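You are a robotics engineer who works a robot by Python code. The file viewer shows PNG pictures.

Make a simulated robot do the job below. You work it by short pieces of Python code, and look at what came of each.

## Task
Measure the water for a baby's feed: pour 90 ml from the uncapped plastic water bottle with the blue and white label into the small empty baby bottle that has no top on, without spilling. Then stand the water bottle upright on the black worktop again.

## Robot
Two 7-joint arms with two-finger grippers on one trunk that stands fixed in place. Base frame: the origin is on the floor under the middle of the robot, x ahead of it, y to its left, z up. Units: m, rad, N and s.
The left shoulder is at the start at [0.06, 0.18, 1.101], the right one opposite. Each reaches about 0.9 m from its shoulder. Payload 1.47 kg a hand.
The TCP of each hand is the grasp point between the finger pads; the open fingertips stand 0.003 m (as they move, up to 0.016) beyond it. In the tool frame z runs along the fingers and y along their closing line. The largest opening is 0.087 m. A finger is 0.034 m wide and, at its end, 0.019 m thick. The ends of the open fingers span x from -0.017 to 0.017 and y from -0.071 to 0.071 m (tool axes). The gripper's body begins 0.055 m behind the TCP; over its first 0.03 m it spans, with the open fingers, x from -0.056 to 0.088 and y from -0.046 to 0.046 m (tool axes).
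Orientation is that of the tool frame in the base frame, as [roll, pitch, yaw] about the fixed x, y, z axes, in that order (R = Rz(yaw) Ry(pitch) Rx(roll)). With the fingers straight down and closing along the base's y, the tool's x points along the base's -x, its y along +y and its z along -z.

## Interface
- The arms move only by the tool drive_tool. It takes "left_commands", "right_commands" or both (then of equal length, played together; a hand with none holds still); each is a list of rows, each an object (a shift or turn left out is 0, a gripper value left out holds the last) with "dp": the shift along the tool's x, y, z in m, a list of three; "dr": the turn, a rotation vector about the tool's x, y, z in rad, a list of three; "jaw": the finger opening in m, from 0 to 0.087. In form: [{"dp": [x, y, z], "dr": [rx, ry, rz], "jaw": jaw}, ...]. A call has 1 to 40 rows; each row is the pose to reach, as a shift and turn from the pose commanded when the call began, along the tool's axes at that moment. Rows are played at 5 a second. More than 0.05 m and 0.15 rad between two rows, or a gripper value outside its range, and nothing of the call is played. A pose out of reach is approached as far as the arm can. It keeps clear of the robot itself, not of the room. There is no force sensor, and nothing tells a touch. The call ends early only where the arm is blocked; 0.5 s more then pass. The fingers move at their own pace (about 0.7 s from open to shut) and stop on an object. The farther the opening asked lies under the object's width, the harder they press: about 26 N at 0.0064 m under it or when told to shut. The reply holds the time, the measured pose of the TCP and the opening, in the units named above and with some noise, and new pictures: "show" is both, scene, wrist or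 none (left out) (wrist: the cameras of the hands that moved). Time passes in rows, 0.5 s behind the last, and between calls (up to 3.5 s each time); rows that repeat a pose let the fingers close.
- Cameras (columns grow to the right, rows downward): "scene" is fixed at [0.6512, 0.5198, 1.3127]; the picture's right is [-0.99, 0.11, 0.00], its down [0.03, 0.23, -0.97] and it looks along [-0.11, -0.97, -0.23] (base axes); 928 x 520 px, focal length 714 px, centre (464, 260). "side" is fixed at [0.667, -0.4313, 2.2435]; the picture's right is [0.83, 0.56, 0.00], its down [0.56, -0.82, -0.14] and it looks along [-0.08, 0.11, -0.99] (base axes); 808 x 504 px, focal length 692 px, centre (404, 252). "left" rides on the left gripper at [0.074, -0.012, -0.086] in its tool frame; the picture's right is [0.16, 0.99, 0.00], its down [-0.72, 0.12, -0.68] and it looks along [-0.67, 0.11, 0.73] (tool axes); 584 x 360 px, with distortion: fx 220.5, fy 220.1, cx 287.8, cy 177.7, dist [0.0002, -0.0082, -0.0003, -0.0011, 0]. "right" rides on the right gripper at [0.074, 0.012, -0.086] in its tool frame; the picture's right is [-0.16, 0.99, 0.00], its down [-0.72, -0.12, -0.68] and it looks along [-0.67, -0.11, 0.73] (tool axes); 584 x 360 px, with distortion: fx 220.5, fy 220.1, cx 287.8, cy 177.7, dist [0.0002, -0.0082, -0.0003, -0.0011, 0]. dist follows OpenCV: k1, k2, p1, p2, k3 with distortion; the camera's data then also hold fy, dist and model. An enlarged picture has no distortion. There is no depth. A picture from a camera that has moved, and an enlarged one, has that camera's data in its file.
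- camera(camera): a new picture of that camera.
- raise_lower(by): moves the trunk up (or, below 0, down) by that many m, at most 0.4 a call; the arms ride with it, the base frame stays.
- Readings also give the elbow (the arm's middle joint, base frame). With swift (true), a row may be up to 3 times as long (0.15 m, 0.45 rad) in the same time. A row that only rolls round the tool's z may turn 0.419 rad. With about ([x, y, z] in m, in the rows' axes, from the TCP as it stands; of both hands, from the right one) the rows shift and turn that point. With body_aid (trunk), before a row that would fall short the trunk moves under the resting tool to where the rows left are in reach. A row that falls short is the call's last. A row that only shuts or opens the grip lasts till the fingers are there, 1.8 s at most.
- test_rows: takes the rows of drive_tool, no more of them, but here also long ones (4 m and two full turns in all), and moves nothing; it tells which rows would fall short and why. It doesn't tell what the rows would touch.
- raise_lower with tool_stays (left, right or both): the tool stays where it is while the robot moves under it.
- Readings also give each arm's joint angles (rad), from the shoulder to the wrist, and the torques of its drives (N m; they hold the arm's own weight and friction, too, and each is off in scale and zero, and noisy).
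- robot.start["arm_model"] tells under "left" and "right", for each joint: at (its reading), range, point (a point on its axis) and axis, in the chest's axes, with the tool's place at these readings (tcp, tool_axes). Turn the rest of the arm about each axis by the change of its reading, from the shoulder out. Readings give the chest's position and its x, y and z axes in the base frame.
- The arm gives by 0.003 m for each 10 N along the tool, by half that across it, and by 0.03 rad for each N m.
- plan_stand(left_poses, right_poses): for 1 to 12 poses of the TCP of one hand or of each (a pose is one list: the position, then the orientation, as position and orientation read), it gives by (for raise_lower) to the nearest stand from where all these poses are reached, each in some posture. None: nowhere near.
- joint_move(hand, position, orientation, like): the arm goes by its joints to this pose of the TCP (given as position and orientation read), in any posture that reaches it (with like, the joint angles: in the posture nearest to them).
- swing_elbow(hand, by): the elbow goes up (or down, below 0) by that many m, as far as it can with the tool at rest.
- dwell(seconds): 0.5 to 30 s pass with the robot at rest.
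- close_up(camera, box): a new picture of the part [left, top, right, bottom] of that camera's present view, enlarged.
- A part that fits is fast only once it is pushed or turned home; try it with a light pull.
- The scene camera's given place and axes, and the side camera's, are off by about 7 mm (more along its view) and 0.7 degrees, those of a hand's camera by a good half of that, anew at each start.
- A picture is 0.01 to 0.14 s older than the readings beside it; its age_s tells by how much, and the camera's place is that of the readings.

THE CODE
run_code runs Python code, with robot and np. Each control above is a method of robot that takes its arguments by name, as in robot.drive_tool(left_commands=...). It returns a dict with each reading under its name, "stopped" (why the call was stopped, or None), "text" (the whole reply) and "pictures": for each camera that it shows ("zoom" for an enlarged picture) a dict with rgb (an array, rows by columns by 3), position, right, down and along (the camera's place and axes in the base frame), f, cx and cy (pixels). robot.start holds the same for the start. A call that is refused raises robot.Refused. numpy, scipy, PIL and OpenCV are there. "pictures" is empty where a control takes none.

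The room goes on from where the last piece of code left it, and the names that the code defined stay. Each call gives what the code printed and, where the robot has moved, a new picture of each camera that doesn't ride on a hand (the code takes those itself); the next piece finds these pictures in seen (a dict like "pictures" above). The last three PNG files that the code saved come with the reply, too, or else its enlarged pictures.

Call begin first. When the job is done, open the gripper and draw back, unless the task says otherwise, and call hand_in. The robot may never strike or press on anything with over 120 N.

Request:
begin()

```text
The code runs in /workdir/runs/start0.
t: 0.0
left_position: [0.4643, 0.0112, 1.2397]
left_orientation: [3.141, 0.0, -3.142]
left_opening: 0.0869
left_joint angles: [-0.627, 0.344, -0.047, 1.566, -0.278, 1.435, 0.648]
left_joint torques: [-4.14, -15.86, 3.88, -7.62, 0.04, -0.05, -0.01]
left_elbow: [0.1881, 0.2099, 1.4401]
right_position: [0.3008, -0.4167, 1.2536]
right_orientation: [-3.141, 0.0, 3.14]
right_opening: 0.087
right_joint angles: [0.445, -0.3, 0.023, 1.841, -0.314, 1.457, -0.41]
right_joint torques: [-1.48, -8.07, 3.72, -7.18, -0.03, -0.02, 0.05]
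right_elbow: [-0.0053, -0.2728, 1.449]
trunk travel left (down, up): [-0.1, 0.13]
chest position: [0.0296, -0.0011, 1.1004]
chest axes: [[1.0, 0.0, 0.0], [0.0, 1.0, 0.0], [0.0, 0.0, 1.0]]
at 0 s; pictures: scene, side
```

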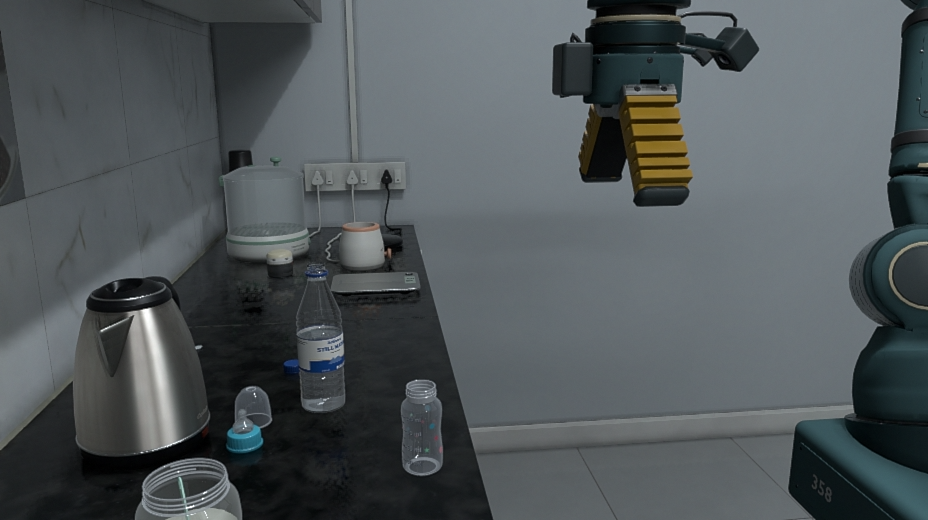

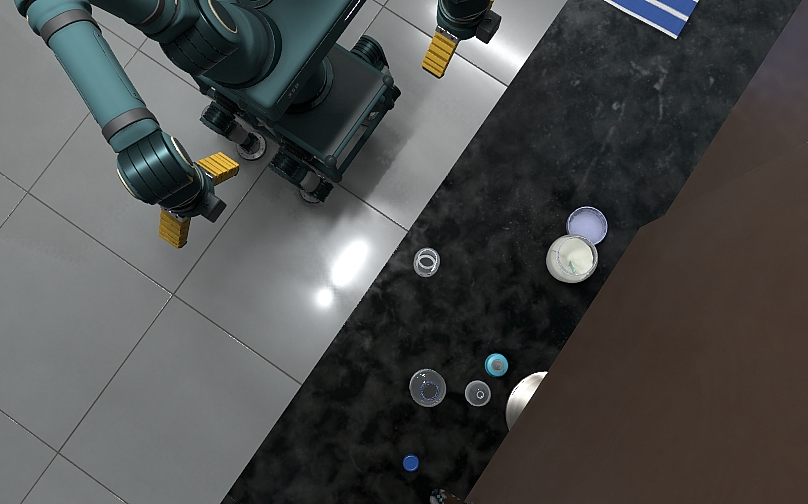

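```python
import json
print(robot.start.keys())
for k,v in robot.start.items():
    if k not in('pictures','text'): print(k, v)
for k,p in robot.start['pictures'].items():
    print(k, {a:b for a,b in p.items() if a!='rgb'})
from PIL import Image
r=robot.close_up(camera='scene', box=[270,250,480,490]); print(r['text'])
r=robot.close_up(camera='scene', box=[380,370,470,485])
r=robot.close_up(camera='side', box=[370,230,530,430])
```

```text
dict_keys(['stopped', 'text', 't', 'left_position', 'left_orientation', 'left_opening', 'left_joint angles', 'left_joint torques', 'left_elbow', 'right_position', 'right_orientation', 'right_opening', 'right_joint angles', 'right_joint torques', 'right_elbow', 'trunk travel left (down, up)', 'chest position', 'chest axes', 'pictures', 'arm_model'])
stopped None
t 0.0
left_position [0.4643, 0.0112, 1.2397]
left_orientation [3.141, 0.0, -3.142]
left_opening 0.0869
left_joint angles [-0.627, 0.344, -0.047, 1.566, -0.278, 1.435, 0.648]
left_joint torques [-4.14, -15.86, 3.88, -7.62, 0.04, -0.05, -0.01]
left_elbow [0.1881, 0.2099, 1.4401]
right_position [0.3008, -0.4167, 1.2536]
right_orientation [-3.141, 0.0, 3.14]
right_opening 0.087
right_joint angles [0.445, -0.3, 0.023, 1.841, -0.314, 1.457, -0.41]
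right_joint torques [-1.48, -8.07, 3.72, -7.18, -0.03, -0.02, 0.05]
right_elbow [-0.0053, -0.2728, 1.449]
trunk travel left (down, up) [-0.1, 0.13]
chest position [0.0296, -0.0011, 1.1004]
chest axes [[1.0, 0.0, 0.0], [0.0, 1.0, 0.0], [0.0, 0.0, 1.0]]
arm_model {'left': {'at': [-0.62727, 0.344, -0.04747, 1.56608, -0.27733, 1.43449, 0.64699], 'range': [[-2.25147, 2.25147], [-1.46608, 2.05949], [-2.56563, 2.56563], [0.03491, 2.56563], [-2.86234, 2.86234], [-2.00713, 2.00713], [-3.00197, 3.00197]], 'point': [[0.03, 0.1229, -0.1556], [0.03, 0.1797, 0.0], [0.0598, 0.1946, 0.104], [0.159, 0.2071, 0.3414], [0.2541, 0.1481, 0.3625], [0.4347, 0.0116, 0.3314], [0.4347, 0.0117, 0.2614]], 'axis': [[0.0, 0.3429, 0.9394], [0.587, 0.7605, -0.2776], [-0.2731, -0.1368, -0.9522], [0.5501, 0.7898, -0.2712], [-0.7905, 0.5972, 0.1359], [0.6028, 0.7979, 0.0001], [0.0, -0.0001, 1.0]], 'slides': [False, False, False, False, False, False, False], 'tcp': [0.4347, 0.0117, 0.139], 'tool_axes': [[-1.0, 0.0, 0.0], [0.0, 1.0, 0.0001], [0.0, 0.0001, -1.0]]}, 'right': {'at': [0.44523, -0.30055, 0.02251, 1.84132, -0.31329, 1.45805, -0.41015], 'range': [[-2.25147, 2.25147], [-1.46608, 2.05949], [-2.56563, 2.56563], [0.03491, 2.56563], [-2.86234, 2.86234], [-2.00713, 2.00713], [-3.00197, 3.00197]], 'point': [[0.03, -0.1229, -0.1556], [0.03, -0.1797, 0.0], [0.0008, -0.2024, 0.1028], [-0.0346, -0.2729, 0.3479], [0.0625, -0.3277, 0.3713], [0.2707, -0.4183, 0.3456], [0.2707, -0.4183, 0.2756]], 'axis': [[0.0, 0.3429, -0.9394], [0.4307, 0.8478, 0.3095], [-0.2673, -0.2077, 0.941], [0.4112, 0.8585, 0.3063], [0.9112, -0.3963, -0.1126], [0.3988, 0.917, 0.0], [-0.0001, 0.0, -1.0]], 'slides': [False, False, False, False, False, False, False], 'tcp': [0.2707, -0.4182, 0.1532], 'tool_axes': [[-1.0, 0.0001, 0.0001], [0.0001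, 1.0, 0.0], [-0.0001, 0.0, -1.0]]}}
scene {'position': array([0.6512, 0.5198, 1.3127]), 'right': array([-0.9937,  0.112 ,  0.    ]), 'down': array([ 0.0263,  0.2334, -0.972 ]), 'along': array([-0.1089, -0.9659, -0.2348]), 'f': 714.3, 'cx': 464.0, 'cy': 260.0, 'age_s': 0.099}
right {'position': array([ 0.2273, -0.4055,  1.3382]), 'right': array([1.577e-01, 9.875e-01, 9.000e-04]), 'down': array([ 0.7243, -0.1163,  0.6796]), 'along': array([ 0.6712, -0.1065, -0.7336]), 'f': 220.5, 'cx': 287.8, 'cy': 177.7, 'fy': 220.1, 'dist': array([ 0.0002, -0.0082, -0.0003, -0.0011,  0.    ]), 'model': 'radial', 'age_s': 0.109}
left {'position': array([3.9170e-01, 6.0000e-04, 1.3245e+00]), 'right': array([-1.583e-01,  9.873e-01,  4.000e-04]), 'down': array([0.7235, 0.1158, 0.6805]), 'along': array([ 0.672 ,  0.108 , -0.7327]), 'f': 220.5, 'cx': 287.8, 'cy': 177.7, 'fy': 220.1, 'dist': array([ 0.0002, -0.0082, -0.0003, -0.0011,  0.    ]), 'model': 'radial', 'age_s': 0.106}
side {'position': array([ 0.667 , -0.4313,  2.2435]), 'right': array([0.8263, 0.5633, 0.    ]), 'down': array([ 0.5581, -0.8187, -0.1352]), 'along': array([-0.0761,  0.1117, -0.9908]), 'f': 692.4, 'cx': 404.0, 'cy': 252.0, 'age_s': 0.089}
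2.17 times; it has an f, cx and cy of its own
at 0 s; pictures: 002_zoom.png, 003_zoom.png, 004_zoom.png
```

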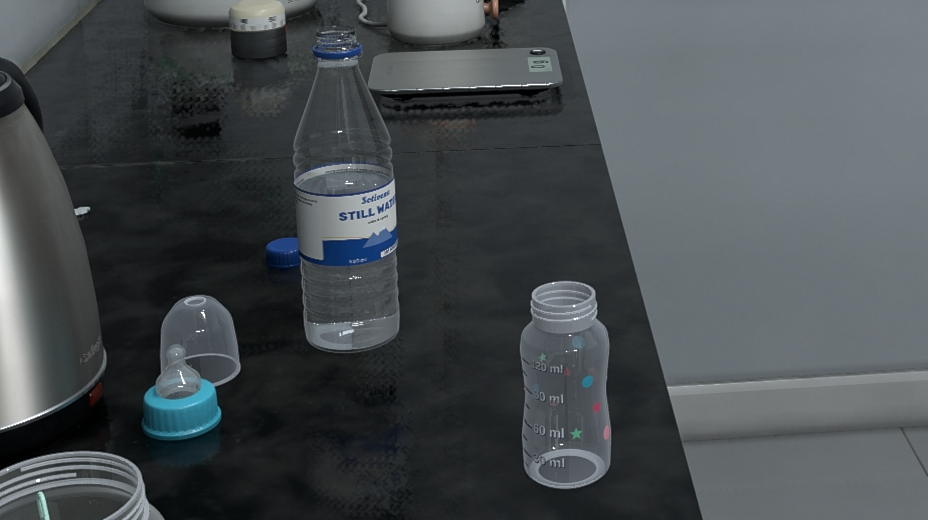

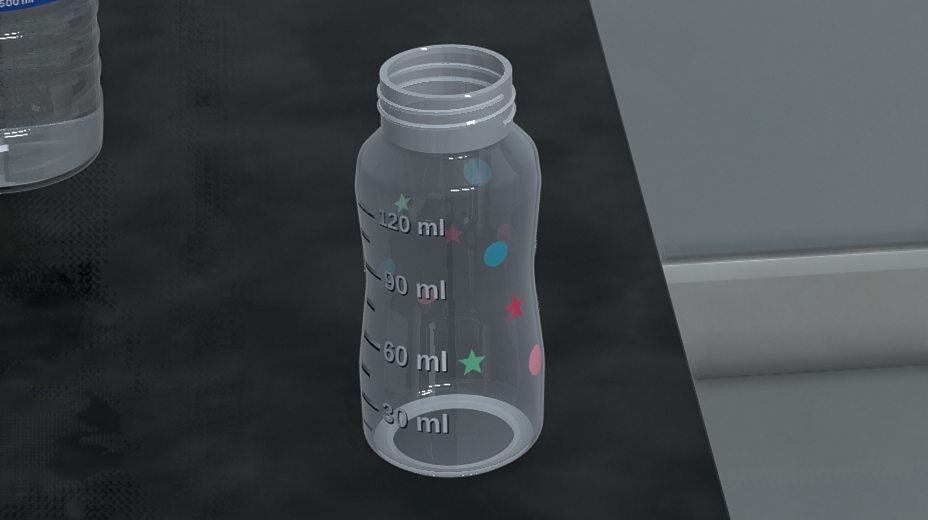

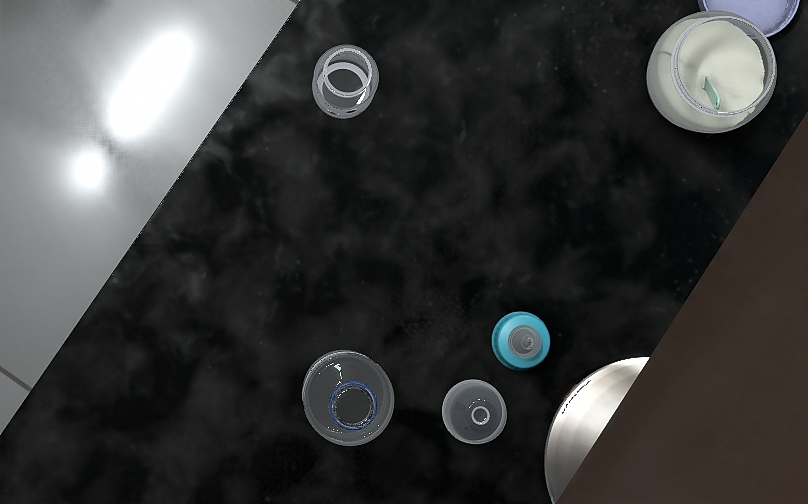

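```python
import cv2
from scipy.spatial.transform import Rotation as Rot
np.set_printoptions(precision=4,suppress=True)
def ray(p,u,v):
    if 'dist' in p and p.get('dist') is not None:
        K=np.array([[p['f'],0,p['cx']],[0,p.get('fy',p['f']),p['cy']],[0,0,1]])
        x,y=cv2.undistortPoints(np.array([[[u,v]]],float),K,np.array(p['dist']))[0,0]
    else:
        x,y=(u-p['cx'])/p['f'],(v-p['cy'])/p['f']
    d=x*np.array(p['right'])+y*np.array(p['down'])+np.array(p['along'])
    return np.array(p['position']),d/np.linalg.norm(d)
def tri(*rs):
    A=np.zeros((3,3));b=np.zeros(3)
    for o,d in rs:
        M=np.eye(3)-np.outer(d,d);A+=M;b+=M@o
    x=np.linalg.solve(A,b)
    return x,[round(float(np.linalg.norm(np.cross(x-o,d))),4) for o,d in rs]
def proj(p,X):
    d=np.array(X)-p['position']
    x=d@p['right']/(d@p['along']);y=d@p['down']/(d@p['along'])
    return np.array([p['cx']+p['f']*x,p['cy']+p.get('fy',p['f'])*y])
def onz(r,z):
    o,d=r;return o+d*(z-o[2])/d[2]
def save(p,n): Image.fromarray(p['rgb'] if isinstance(p,dict) else p).save(n)
def zoom(cam,box):
    return robot.close_up(camera=cam,box=list(box))['pictures']['zoom']
Z={}
Z['sb']=zoom('scene',[380,370,470,485])
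Z['sw']=zoom('scene',[280,255,360,420])
Z['tb']=zoom('side',[385,220,470,305])
Z['tw']=zoom('side',[385,345,470,430])
for k in['sw','tb','tw']: save(Z[k],k+'.png')
for k,p in Z.items(): print(k,p['rgb'].shape,p['f'],p['cx'],p['cy'],p['along'])
```

```text
sb (520, 928, 3) 3230.1 640.3 -497.4 [-0.1089 -0.9659 -0.2348]
sw (520, 928, 3) 2251.3 917.8 15.8 [-0.1089 -0.9659 -0.2348]
tb (504, 808, 3) 4105.3 264.7 189.7 [-0.0761  0.1117 -0.9908]
tw (504, 808, 3) 4105.3 264.7 -551.4 [-0.0761  0.1117 -0.9908]
at 0 s; pictures: sw.png, tb.png, tw.png
```

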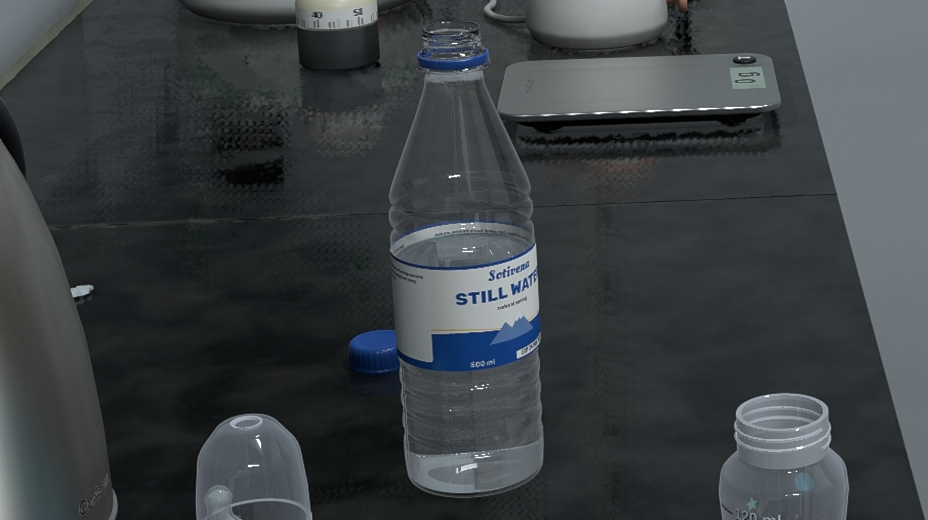

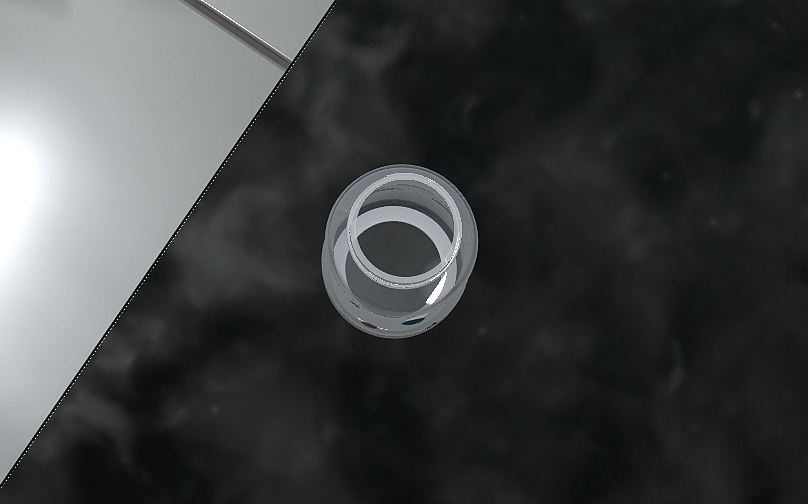

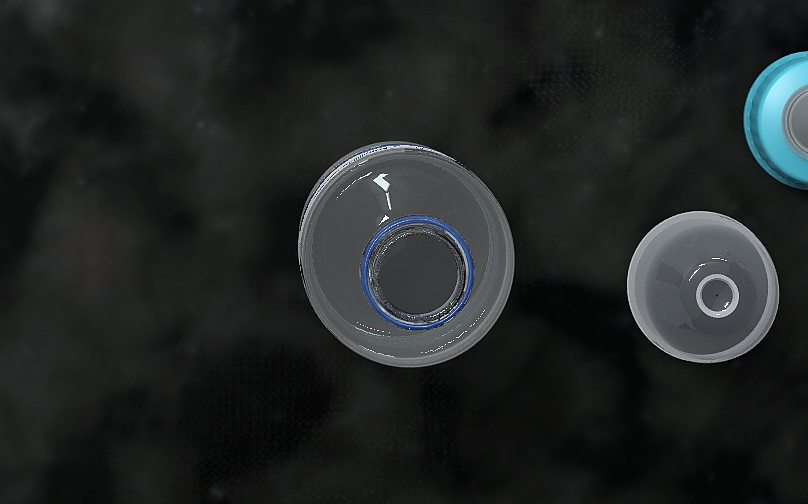

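```python
bm,e=tri(ray(Z['sb'],445.5,69),ray(Z['tb'],405,229));print('baby mouth',bm,e)
bb,e=tri(ray(Z['sb'],453,435),ray(Z['tb'],395,265));print('baby base',bb,e)
wm,e=tri(ray(Z['sw'],451,30),ray(Z['tw'],418,275));print('water mouth',wm,e)
S=robot.start['pictures']
for n,a,b in [('teat',(244,440),(496,365)),('bluecap',(292,364),(411,463)),('dome top',(253,390),(480,394)),('jar top',(186,481),(576,257))]:
    print(n,tri(ray(S['scene'],*a),ray(S['side'],*b)))
d=np.linalg.norm(bm-Z['sb']['position']);print('baby mouth outer dia', 134/3230.1*((bm-Z['sb']['position'])@Z['sb']['along']), 'body',184/3230.1*((bb-Z['sb']['position'])@Z['sb']['along']))
print('w dia',143/2251*((wm+[0,0,-.1]-Z['sb']['position'])@Z['sb']['along']), 'mouth',58/2251*((wm-Z['sb']['position'])@Z['sb']['along']))
print(onz(ray(Z['sw'],475,470),0.86))
for uv in[(410,230),(300,385),(220,503),(565,2)]: print(onz(ray(S['side'],*uv),0.86))
for k in['left','right']: save(S[k],k+'.png')
```

```text
baby mouth [ 0.6129 -0.273   0.9679] [0.0006, 0.0006]
baby base [ 0.6124 -0.272   0.8618] [0.0006, 0.0006]
water mouth [ 0.7464 -0.468   1.0716] [0.0021, 0.0021]
teat (array([ 0.8391, -0.3589,  0.8649]), [0.0023, 0.0023])
bluecap (array([ 0.806 , -0.6068,  0.8704]), [0.0029, 0.0029])
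dome top (array([ 0.8372, -0.4238,  0.9065]), [0.0008, 0.0008])
jar top (array([ 0.842 , -0.111 ,  0.9522]), [0.0016, 0.0016])
baby mouth outer dia 0.03530022316725733 body 0.04983485144308767
w dia 0.06504416332534604 mouth 0.025776555425034185
[ 0.7477 -0.4686  0.86  ]
[ 0.5454 -0.2313  0.86  ]
[ 0.5404 -0.6084  0.86  ]
[ 0.5428 -0.8767  0.86  ]
[0.5415 0.3593 0.86  ]
at 0 s; pictures: left.png, right.png
```

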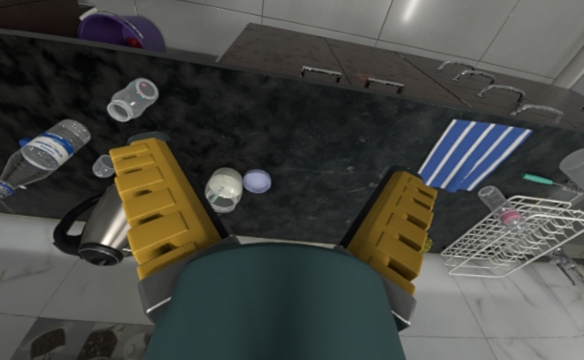

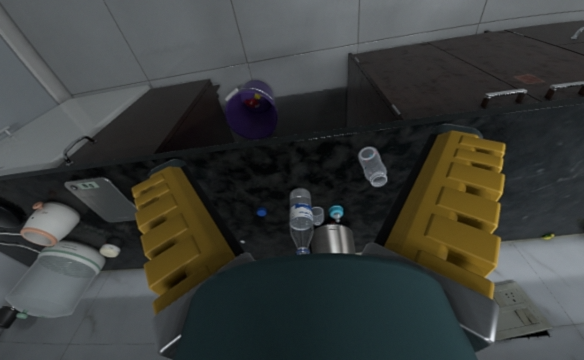

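```python
from scipy.optimize import least_squares
AM=robot.start['arm_model']
CH=np.array(robot.start['chest position'])
def fk(hand,q,ch=None,pts=False):
    m=AM[hand];R=np.eye(3);t=np.zeros(3);P=[]
    for i in range(7):
        a=np.array(m['axis'][i]);a/=np.linalg.norm(a);p=np.array(m['point'][i])
        P.append(R@p+t)
        Ri=Rot.from_rotvec(a*(q[i]-m['at'][i])).as_matrix()
        t=R@(p-Ri@p)+t;R=R@Ri
    c=CH if ch is None else ch
    pos=R@np.array(m['tcp'])+t+c;Rt=R@np.array(m['tool_axes']).T
    if pts: return pos,Rt,np.array(P)+c
    return pos,Rt
def ik(hand,pos,R,q0,ch=None,w=0.002):
    rg=np.array(AM[hand]['range'])
    def f(q):
        p,Rt=fk(hand,q,ch)
        return np.r_[p-pos,0.3*Rot.from_matrix(Rt@R.T).as_rotvec(),w*(q-q0)]
    s=least_squares(f,np.clip(q0,rg[:,0]+.03,rg[:,1]-.03),bounds=(rg[:,0]+.02,rg[:,1]-.02))
    return s.x,np.linalg.norm(s.fun[:6])
def Rside(h,tilt=0,pitch=0):
    # tool z heading h, pitched down by pitch; tool x up; then tilt toward left about horizontal heading
    z=np.array([np.cos(h)*np.cos(pitch),np.sin(h)*np.cos(pitch),-np.sin(pitch)])
    y=np.array([np.sin(h),-np.cos(h),0]);x=np.cross(y,z)
    return Rot.from_rotvec(-tilt*np.array([np.cos(h),np.sin(h),0])).as_matrix()@np.c_[x,y,z]
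def rpy(R): return Rot.from_matrix(R).as_euler('xyz').tolist()
def Rof(o): return Rot.from_euler('xyz',o).as_matrix()
rng=np.random.default_rng(0)
rg=np.array(AM['right']['range'])
for name,pos,R in [('grasp0',[.747,-.468,.955],Rside(0)),('grasp-20',[.747,-.468,.955],Rside(-.35)),('pour',[.613,-.39,.975],Rside(0,1.45))]:
    print(name)
    sols=[]
    for i in range(25):
        q,e=ik('right',np.array(pos),R,rng.uniform(rg[:,0],rg[:,1])*0.9,w=0.0005)
        if e<1e-3: sols.append(q)
    for q in sorted(sols,key=lambda q:q[4]): print('  ',q.round(2),'elbow',fk('right',q,pts=True)[2][3].round(2))
```

```text
grasp0
   [ 1.22  1.73  1.67  1.37 -2.84  0.14 -2.4 ] elbow [ 0.22 -0.47  0.94]
   [ 1.22  1.74  1.69  1.37 -2.79  0.15 -2.47] elbow [ 0.22 -0.47  0.94]
   [ 1.22  1.76  1.71  1.37 -2.7   0.15 -2.57] elbow [ 0.22 -0.46  0.93]
   [ 1.21  1.81  1.79  1.37 -2.46  0.19 -2.9 ] elbow [ 0.22 -0.45  0.92]
   [ 1.16  1.33  1.13  1.37 -0.97 -0.38  2.55] elbow [ 0.23 -0.5   1.06]
   [ 0.96  1.1   0.66  1.37 -0.93 -0.65  2.94] elbow [ 0.27 -0.48  1.14]
   [ 0.92  1.07  0.59  1.37 -0.92 -0.68  2.98] elbow [ 0.28 -0.47  1.15]
   [ 1.2   1.44  1.28  1.37 -0.9  -0.28  2.34] elbow [ 0.23 -0.5   1.03]
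   [ 0.57  0.98 -0.01  1.37 -0.74 -0.93 -2.98] elbow [ 0.33 -0.4   1.2 ]
   [ 0.51  0.98 -0.11  1.37 -0.71 -0.97 -2.93] elbow [ 0.34 -0.39  1.21]
   [ 0.36  1.01 -0.35  1.37 -0.62 -1.05 -2.81] elbow [ 0.36 -0.36  1.21]
   [ 0.01  1.29 -1.06  1.37 -0.27 -1.25 -2.36] elbow [ 0.41 -0.24  1.17]
   [-0.01  1.32 -1.12  1.37 -0.23 -1.26 -2.32] elbow [ 0.42 -0.24  1.16]
   [ 1.23  1.69  1.62  1.37  0.06 -0.14  1.02] elbow [ 0.22 -0.47  0.95]
   [ 0.96  1.1   0.66  1.37  2.21  0.65 -0.2 ] elbow [ 0.27 -0.48  1.14]
   [ 0.89  1.05  0.53  1.37  2.24  0.71 -0.12] elbow [ 0.28 -0.46  1.16]
   [ 0.88  1.05  0.52  1.37  2.24  0.72 -0.12] elbow [ 0.29 -0.46  1.16]
   [ 1.21  1.47  1.34  1.37  2.29  0.25 -0.91] elbow [ 0.22 -0.5   1.01]
   [0.6  0.98 0.05 1.37 2.38 0.91 0.13] elbow [ 0.33 -0.41  1.2 ]
   [ 1.23  1.59  1.5   1.37  2.63  0.16 -1.41] elbow [ 0.22 -0.49  0.98]
   [ 0.14  1.14 -0.77  1.37  2.71  1.18  0.58] elbow [ 0.39 -0.29  1.2 ]
grasp-20
   [-0.23  1.71 -1.57  1.46 -2.84  0.91  1.12] elbow [ 0.42 -0.12  1.07]
   [-0.23  1.71 -1.57  1.46 -2.84  0.91  1.13] elbow [ 0.42 -0.12  1.07]
   [-0.23  1.71 -1.57  1.46 -2.84  0.91  1.13] elbow [ 0.42 -0.12  1.07]
   [-0.23  1.71 -1.57  1.46 -2.84  0.91  1.12] elbow [ 0.42 -0.12  1.07]
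   [-0.16  2.04 -2.    1.46 -2.76  0.78  1.59] elbow [ 0.39 -0.11  0.97]
   [-2.08 -1.3  -2.1   1.46 -0.37 -0.8   2.09] elbow [ 0.26 -0.49  1.07]
   [ 0.98  1.19  0.86  1.46 -0.34 -0.85  2.27] elbow [ 0.28 -0.48  1.11]
   [ 0.79  1.05  0.51  1.46 -0.28 -0.93  2.56] elbow [ 0.31 -0.44  1.17]
   [ 1.1   2.03  1.99  1.46 -0.21 -0.53  0.8 ] elbow [ 0.24 -0.39  0.86]
   [ 1.1   2.04  2.    1.46 -0.2  -0.53  0.79] elbow [ 0.24 -0.39  0.86]
   [ 0.41  0.98 -0.09  1.46 -0.14 -1.    2.98] elbow [ 0.35 -0.36  1.22]
   [ 0.05  1.11 -0.68  1.46  0.01 -1.03 -2.88] elbow [ 0.4  -0.27  1.21]
   [-0.22  1.86 -1.76  1.46  0.34 -0.86 -1.81] elbow [ 0.41 -0.11  1.02]
   [-0.16  2.04 -2.    1.46  0.38 -0.78 -1.55] elbow [ 0.39 -0.11  0.97]
   [-0.16  2.04 -2.    1.46  0.38 -0.78 -1.55] elbow [ 0.39 -0.11  0.97]
   [ 1.15  1.51  1.33  1.46  2.75  0.71 -1.38] elbow [ 0.24 -0.48  1.01]
   [ 1.13  1.43  1.23  1.46  2.76  0.74 -1.27] elbow [ 0.25 -0.49  1.03]
   [ 1.12  1.42  1.22  1.46  2.76  0.75 -1.25] elbow [ 0.25 -0.49  1.03]
   [ 0.85  1.08  0.61  1.46  2.84  0.91 -0.67] elbow [ 0.3  -0.45  1.15]
   [ 0.85  1.08  0.61  1.46  2.84  0.91 -0.66] elbow [ 0.3  -0.45  1.15]
   [ 0.85  1.08  0.61  1.46  2.84  0.91 -0.66] elbow [ 0.3  -0.45  1.15]
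   [ 0.85  1.08  0.61  1.46  2.84  0.91 -0.66] elbow [ 0.3  -0.45  1.15]
pour
   [ 1.12  0.85  0.66  2.02 -0.69 -0.98  1.2 ] elbow [ 0.21 -0.49  1.22]
   [ 1.23  0.93  0.82  2.02 -0.69 -0.9   1.08] elbow [ 0.19 -0.51  1.19]
   [ 1.06  0.82  0.58  2.02 -0.69 -1.02  1.25] elbow [ 0.22 -0.48  1.23]
   [ 1.04  0.81  0.57  2.02 -0.69 -1.02  1.26] elbow [ 0.22 -0.48  1.23]
   [ 1.03  0.81  0.55  2.02 -0.69 -1.03  1.27] elbow [ 0.22 -0.48  1.23]
   [ 1.02  0.8   0.53  2.02 -0.69 -1.04  1.28] elbow [ 0.23 -0.48  1.24]
   [ 0.88  0.76  0.36  2.02 -0.67 -1.11  1.38] elbow [ 0.24 -0.46  1.26]
   [ 0.75  0.73  0.2   2.02 -0.65 -1.17  1.47] elbow [ 0.26 -0.43  1.27]
   [ 0.73  0.73  0.18  2.02 -0.65 -1.18  1.48] elbow [ 0.26 -0.43  1.27]
   [ 0.55  0.72 -0.05  2.02 -0.62 -1.26  1.59] elbow [ 0.29 -0.4   1.29]
   [ 0.25  0.77 -0.42  2.02 -0.54 -1.38  1.79] elbow [ 0.33 -0.34  1.3 ]
   [-1.62 -1.45 -1.79  2.02 -0.42 -0.55  0.27] elbow [ 0.12 -0.53  1.01]
   [-0.33  1.4  -1.32  2.02 -0.07 -1.66  2.61] elbow [ 0.41 -0.12  1.18]
   [ 1.53  1.98  1.73  2.02  0.31 -0.51 -0.91] elbow [ 0.11 -0.45  0.86]
   [ 1.16  0.88  0.72  2.02  2.45  0.95 -1.98] elbow [ 0.2  -0.5   1.21]
   [ 1.18  0.9   0.75  2.02  2.45  0.93 -2.01] elbow [ 0.2 -0.5  1.2]
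   [-2.07 -0.83 -2.54  2.02  2.45  1.01 -1.9 ] elbow [ 0.22 -0.49  1.23]
   [-1.76 -1.11 -2.09  2.02  2.49  0.75 -2.31] elbow [ 0.15 -0.53  1.13]
   [ 0.68  0.72  0.12  2.02  2.5   1.2  -1.63] elbow [ 0.27 -0.42  1.28]
   [-1.74 -1.15 -2.05  2.02  2.51  0.72 -2.37] elbow [ 0.15 -0.54  1.11]
   [ 0.43  0.73 -0.19  2.02  2.55  1.3  -1.48] elbow [ 0.3  -0.38  1.29]
   [-0.19  1.08 -1.02  2.02  2.84  1.59 -0.9 ] elbow [ 0.39 -0.2   1.26]
at 0 s; pictures: none, as the robot has not moved
```

```python
H=-0.35
Rg=Rside(H)
p1=np.array([0.52,-0.40,1.12])
q1,e=ik('right',p1,Rg,np.array([1.05,1.0,0.9,1.9,-0.34,-0.85,2.2]));print(q1,e)
q0=np.array(robot.start['right_joint angles'])
for s in np.linspace(0,1,7):
    p,R,P=fk('right',q0+(q1-q0)*s,pts=True);print(p,P[3],P[5])
r=robot.joint_move(hand='right',position=p1.tolist(),orientation=rpy(Rg),like=q1.tolist());print(r['text'])
last=r
p=robot.camera(camera='right')['pictures']['right'];save(p,'right.png');W1=p
```

```text
[ 1.4822  0.4796  1.178   2.4167 -0.0729 -1.1425  2.4057] 2.5367917271106835e-05
[ 0.3007 -0.4194  1.2536] [-0.0048 -0.2741  1.4483] [ 0.3006 -0.4193  1.446 ]
[ 0.3939 -0.4105  1.1889] [ 0.0434 -0.2859  1.4505] [ 0.3525 -0.4014  1.3766]
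[ 0.4668 -0.3928  1.1298] [ 0.0841 -0.3094  1.4421] [ 0.3818 -0.388   1.3023]
[ 0.5176 -0.3729  1.0894] [ 0.1132 -0.3417  1.4246] [ 0.3902 -0.375   1.2336]
[ 0.5456 -0.3618  1.0759] [ 0.128  -0.3796  1.3999] [ 0.3826 -0.361   1.1781]
[ 0.5483 -0.3699  1.089 ] [ 0.127  -0.4188  1.37  ] [ 0.3643 -0.3466  1.1401]
[ 0.52 -0.4   1.12] [ 0.1101 -0.4554  1.3369] [ 0.3393 -0.3339  1.12  ]
solution.py:74: UserWarning: Gimbal lock detected. Setting third angle to zero since it is not possible to uniquely determine all angles.
t: 4.2
left_position: [0.4645, 0.0111, 1.2396]
left_orientation: [3.141, 0.0, -3.142]
left_opening: 0.0869
left_joint angles: [-0.627, 0.344, -0.047, 1.566, -0.278, 1.435, 0.648]
left_joint torques: [-4.18, -15.86, 3.86, -7.81, 0.02, -0.04, -0.03]
left_elbow: [0.1881, 0.2099, 1.4401]
right_position: [0.5207, -0.4006, 1.1191]
right_orientation: [-2.135, -1.568, -1.359]
right_opening: 0.087
right_joint angles: [1.497, 0.494, 1.197, 2.416, -0.068, -1.138, 2.391]
right_joint torques: [-3.99, -14.37, 7.04, -3.55, -0.92, -1.07, -0.01]
right_elbow: [0.1063, -0.4577, 1.3352]
trunk travel left (down, up): [-0.1, 0.13]
chest position: [0.0297, -0.0011, 1.1004]
chest axes: [[1.0, 0.0, -0.0001], [0.0, 1.0, 0.0], [0.0001, 0.0, 1.0]]
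at 4 s; pictures: scene, side, right.png
```

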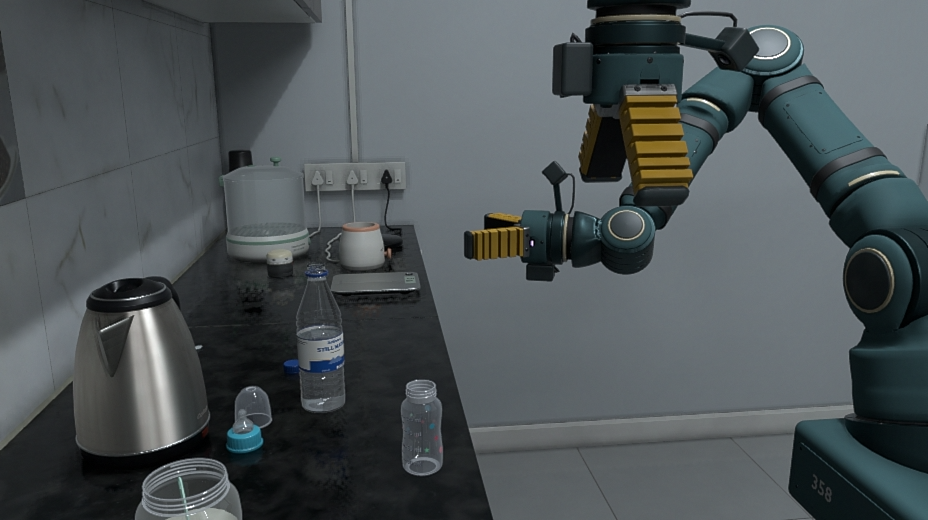

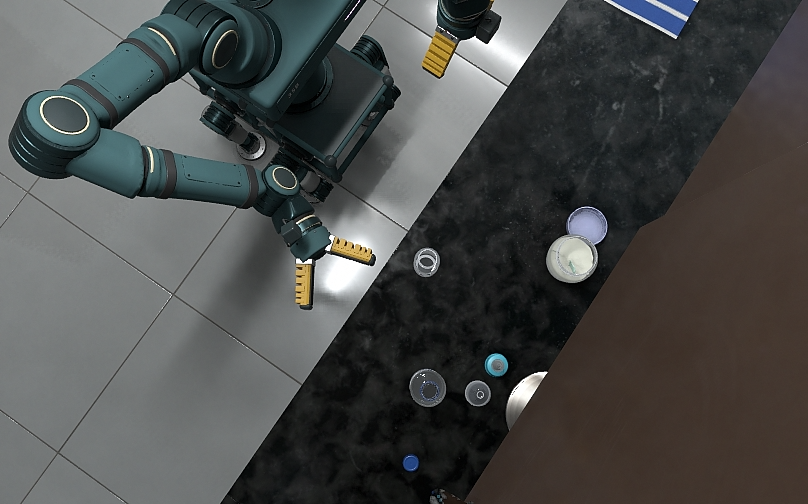

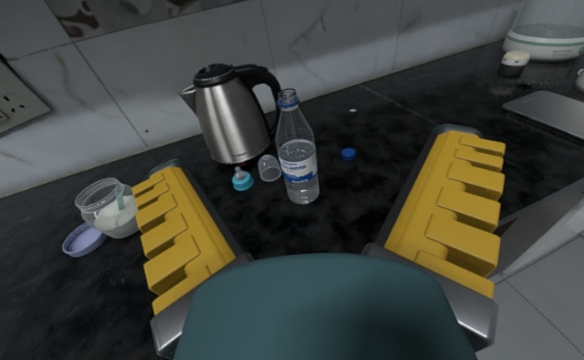

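```python
import warnings;warnings.filterwarnings('ignore')
a=zoom('side',[270,205,400,320]);save(a,'a.png');Z['g1']=a
b=zoom('right',[230,75,370,215]);save(b,'b.png');Z['r1']=b
c=zoom('scene',[450,150,670,290]);save(c,'c.png');Z['g2']=c
print({k:v for k,v in b.items() if k!='rgb'})
```

```text
{'position': array([ 0.4361, -0.381 ,  1.1937]), 'right': array([-0.3416, -0.9261, -0.1604]), 'down': array([-0.599 ,  0.3459, -0.7222]), 'along': array([ 0.7242, -0.1506, -0.6729]), 'f': 564.2, 'cx': 260.4, 'cy': 263.5, 'age_s': 0.1}
at 4 s; pictures: a.png, b.png, c.png
```

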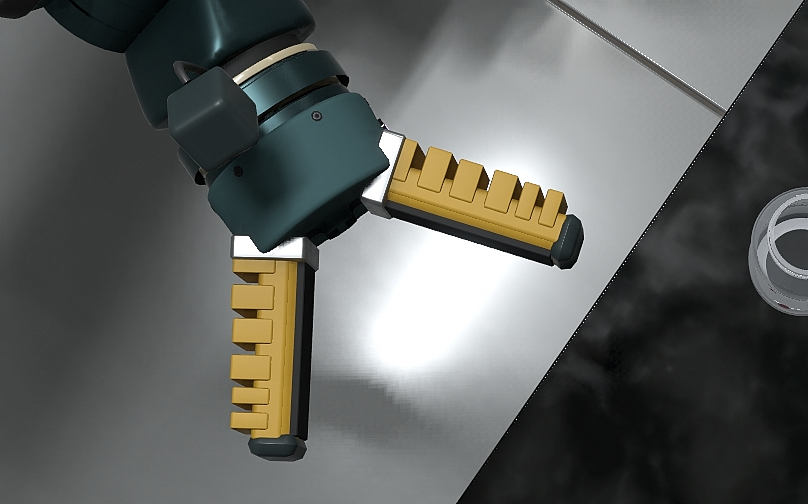

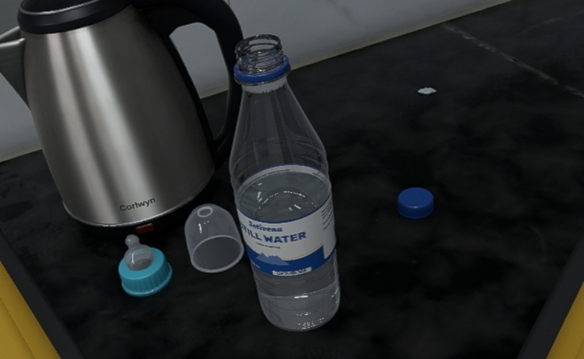

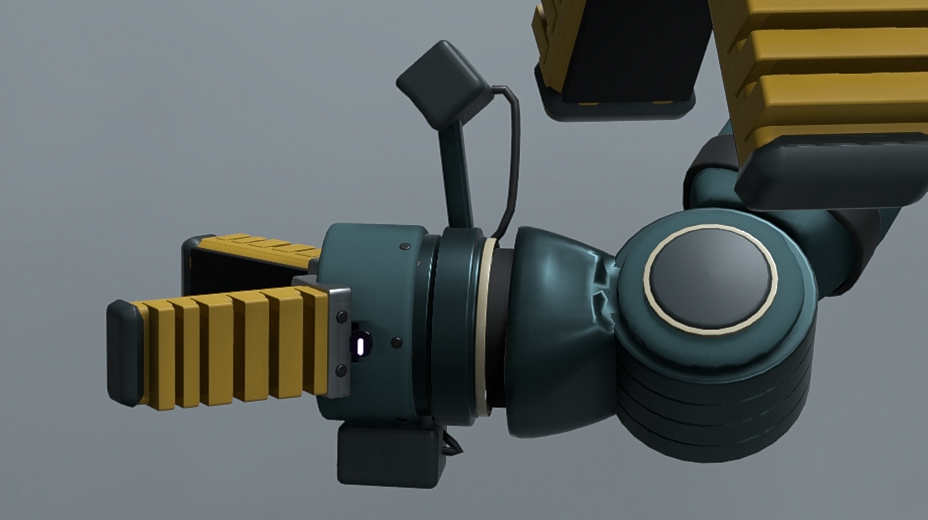

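```python
r=robot.drive_tool(right_commands=[{'jaw':0.065}]*3);print(r['right_opening'])
a=zoom('side',[270,205,400,320]);save(a,'a.png');Z['g65']=a
r=robot.drive_tool(right_commands=[{'jaw':0.0}]*3);print(r['right_opening'])
a=zoom('side',[270,205,400,320]);save(a,'b.png');Z['g0']=a
r=robot.drive_tool(right_commands=[{'jaw':0.087}]*3);print(r['right_opening']);last=r
print(proj(a,r['right_position']))
print(tri(ray(Z['r1'],258,45),ray(Z['sw'],451,30),ray(Z['tw'],418,275)))
print(onz(ray(Z['r1'],258,45),1.0716),onz(ray(Z['r1'],302,300),0.862))
```

```text
0.0658
0.0
0.0872
[427.8519 327.5924]
(array([ 0.746 , -0.47  ,  1.0691]), [0.0027, 0.0035, 0.0023])
[ 0.734  -0.4683  1.0716] [ 0.7355 -0.4701  0.862 ]
at 8 s; pictures: scene, side, a.png, b.png
```

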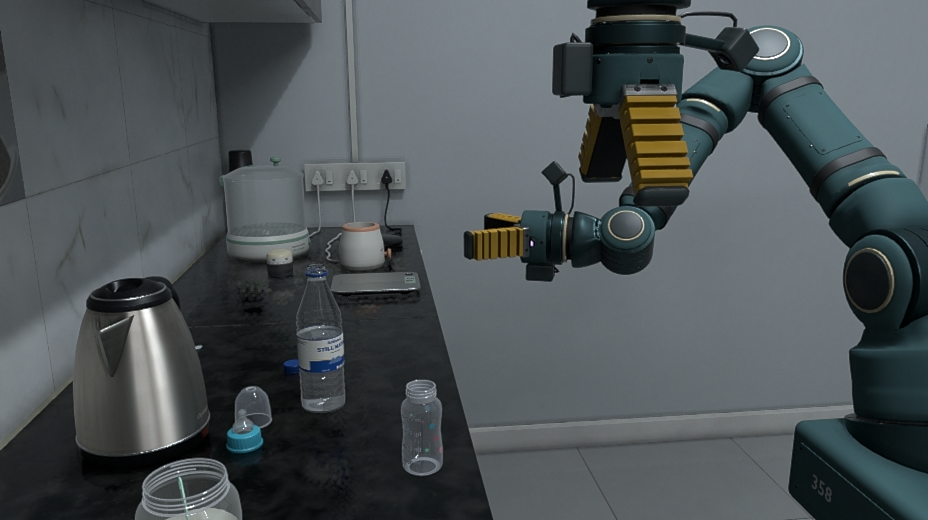

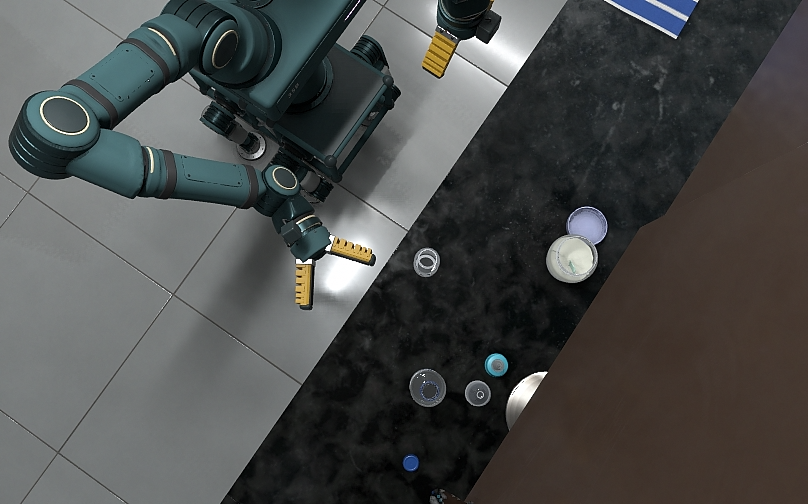

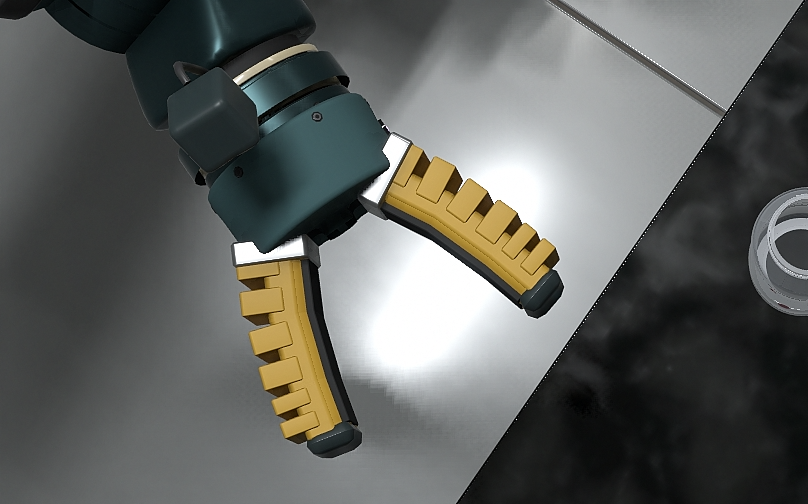

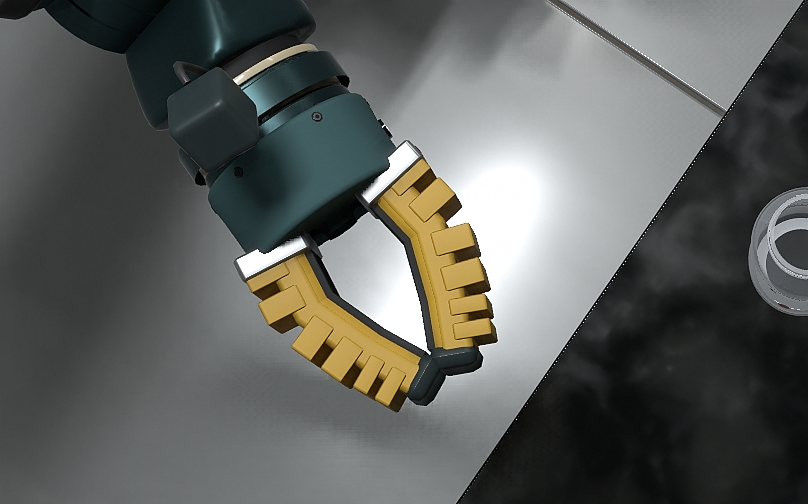

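```python
CMD={'right':(p1.copy(),Rg.copy()),'left':(np.array([0.4643,0.0112,1.2397]),Rof([np.pi,0,-np.pi]))}
def rows_for(hand,poses,jaw=None):
    p0,R0=CMD[hand];rows=[]
    for p,R in poses:
        d={'dp':(R0.T@(np.array(p)-p0)).tolist(),'dr':Rot.from_matrix(R0.T@R).as_rotvec().tolist()}
        if jaw is not None:d['jaw']=jaw
        rows.append(d)
    return rows
def line(hand,p,R=None,v=0.02,w=0.08,n=None,start=None):
    p0,R0=start or CMD[hand];p=np.array(p,float);R=R0 if R is None else R
    rv=Rot.from_matrix(R@R0.T).as_rotvec()
    if n is None:n=int(max(2,np.ceil(1.57*np.linalg.norm(p-p0)/v),np.ceil(1.57*np.linalg.norm(rv)/w)))
    ss=(1-np.cos(np.pi*np.arange(1,n+1)/n))/2
    return [(p0+(p-p0)*s,Rot.from_rotvec(rv*s).as_matrix()@R0) for s in ss]
def meas(r,hand): return np.array(r[hand+'_position']),Rof(r[hand+'_orientation'])
def play(hand,poses,jaw=None,quiet=False,show=None):
    global last
    assert len(poses)<=40,len(poses)
    kw={hand+'_commands':rows_for(hand,poses,jaw)}
    if show: kw['show']=show
    r=robot.drive_tool(**kw);last=r
    CMD[hand]=(np.array(poses[-1][0],float),poses[-1][1])
    p,R=meas(r,hand)
    if r['stopped']: print('STOPPED',r['stopped']);print(r['text'])
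    if not quiet: print(hand,'t',r['t'],'pos',p,'err',p-CMD[hand][0],'rot err',Rot.from_matrix(R@CMD[hand][1].T).as_rotvec(),'open',r[hand+'_opening'],'q',r[hand+'_joint angles'],'chest',r['chest position'])
    return r
hd=np.array([np.cos(H),np.sin(H),0]);lf=np.array([-np.sin(H),np.cos(H),0]);up=np.array([0,0,1.])
WB=np.array([0.744,-0.469,0.955])
pre=WB-0.12*hd
ps=line('right',pre,v=0.025)
print(robot.test_rows(right_commands=rows_for('right',ps))['text'])
r=play('right',ps)
p=robot.camera(camera='right')['pictures']['right'];save(p,'right.png');W2=p
a=zoom('side',[330,300,480,430]);save(a,'a.png');Z['pre']=a
```

```text
every row is in reach
right t 11.3 pos [ 0.6329 -0.4276  0.9547] err [ 0.0016  0.0003 -0.0003] rot err [ 0.0018  0.0001 -0.0054] open 0.0872 q [1.164, 1.054, 0.846, 1.953, -0.353, -1.147, 2.255] chest [0.0312, 0.0005, 1.0996]
at 11 s; pictures: scene, side, right.png, a.png
```

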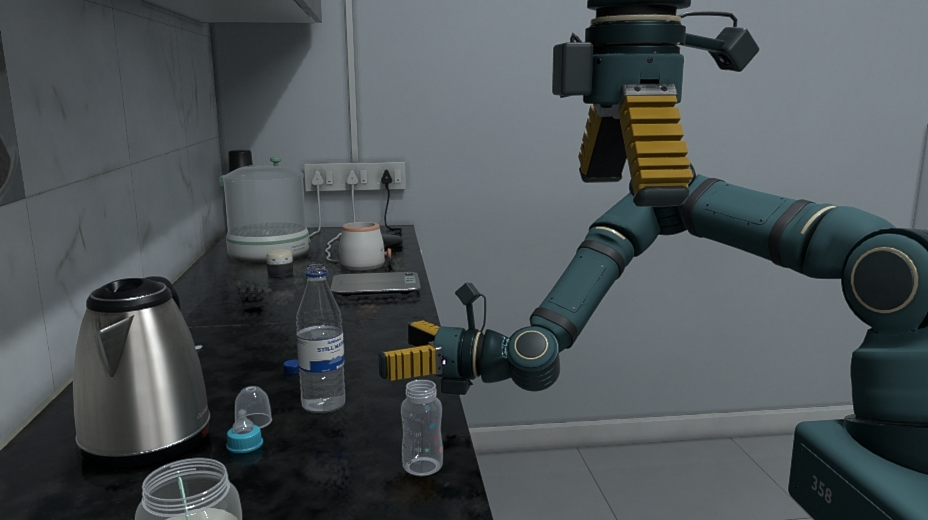

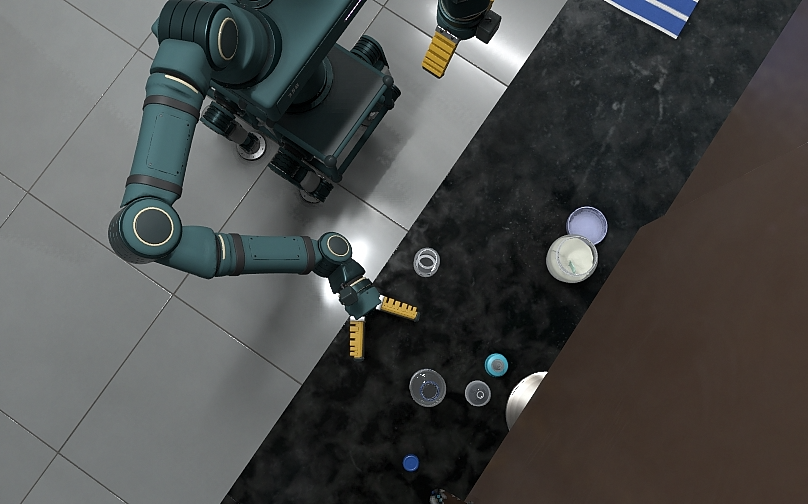

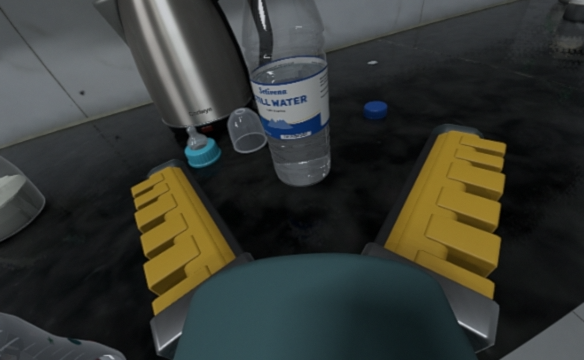

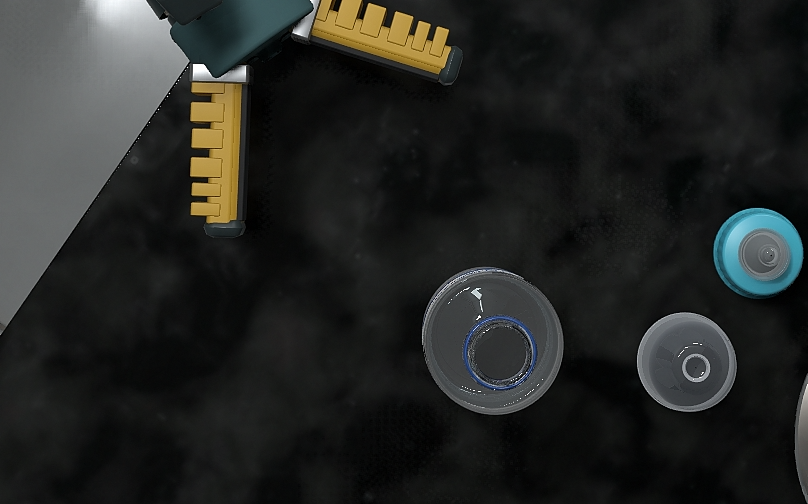

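```python
a=Z['pre'];p,R=meas(last,'right')
t1=onz(ray(a,245,230),0.968);t2=onz(ray(a,443,82),0.968)
c=onz(ray(a,493,343),0.985)
print('tips',R.T@(t1-p),R.T@(t2-p),'bottle',R.T@(c-p),c)
c2=onz(ray(a,500,353),1.07);print(c2,R.T@(c2-p))
# wrist camera: label edges
for (ul,vl),(ur,vr) in [((251,80),(327,66)),((266,138),(329,125)),((277,172),(331,165))]:
    o,d1=ray(W2,ul,vl);o,d2=ray(W2,ur,vr)
    a1=np.arctan2(d1[1],d1[0]);a2=np.arctan2(d2[1],d2[0]);am=(a1+a2)/2
    D=0.0325/np.sin(abs(a1-a2)/2);cc=o+D*np.array([np.cos(am),np.sin(am),0]);print(D,cc,R.T@(cc-p))
b=zoom('right',[220,20,380,200]);save(b,'b.png');Z['r2']=b
```

```text
tips [0.0134 0.0644 0.0101] [ 0.0132 -0.0516  0.0075] bottle [ 0.0304 -0.0004  0.1187] [ 0.7443 -0.4686  0.985 ]
[ 0.7439 -0.4679  1.07  ] [ 0.1154 -0.001   0.118 ]
0.1991839232941802 [ 0.7374 -0.4681  1.0266] [0.072  0.0015 0.112 ]
0.1984462089924261 [ 0.7368 -0.4675  1.0266] [0.072  0.0011 0.1113]
0.20334289800262176 [ 0.7411 -0.4703  1.0266] [0.072  0.0022 0.1162]
at 11 s; pictures: b.png
```

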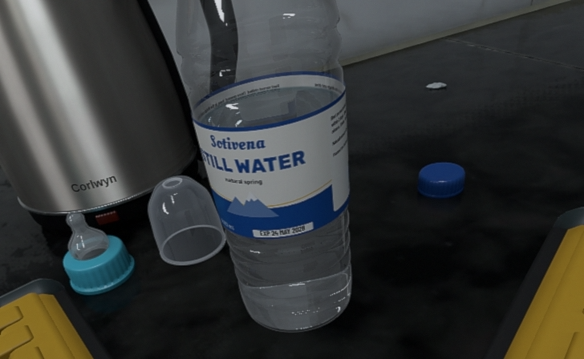

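```python
def intool(pic,uv,p,R,x):
    o,d=ray(pic,*uv);o=R.T@(o-p);d=R.T@d
    return o+d*(x-o[0])/d[0]
print(intool(W2,(176,160),p,R,0.015),intool(W2,(441,124),p,R,0.015))
WB=p+R@np.array([0,-0.004,0.1125]);WB[2]=0.955;print(WB)
r=play('right',line('right',WB-0.05*hd,v=0.015))
W3=robot.camera(camera='right')['pictures']['right'];save(W3,'right.png')
a=zoom('side',[350,320,470,420]);save(a,'a.png');Z['pre2']=a
```

```text
[ 0.015  -0.0523 -0.0035] [ 0.015   0.0685 -0.0024]
[ 0.7398 -0.463   0.955 ]
right t 13.0 pos [ 0.6938 -0.4459  0.9567] err [ 0.001  -0.      0.0017] rot err [ 0.0037  0.0006 -0.0004] open 0.0872 q [1.066, 1.114, 0.85, 1.714, -0.33, -1.004, 2.258] chest [0.0311, 0.0005, 1.0996]
at 13 s; pictures: scene, side, right.png, a.png
```

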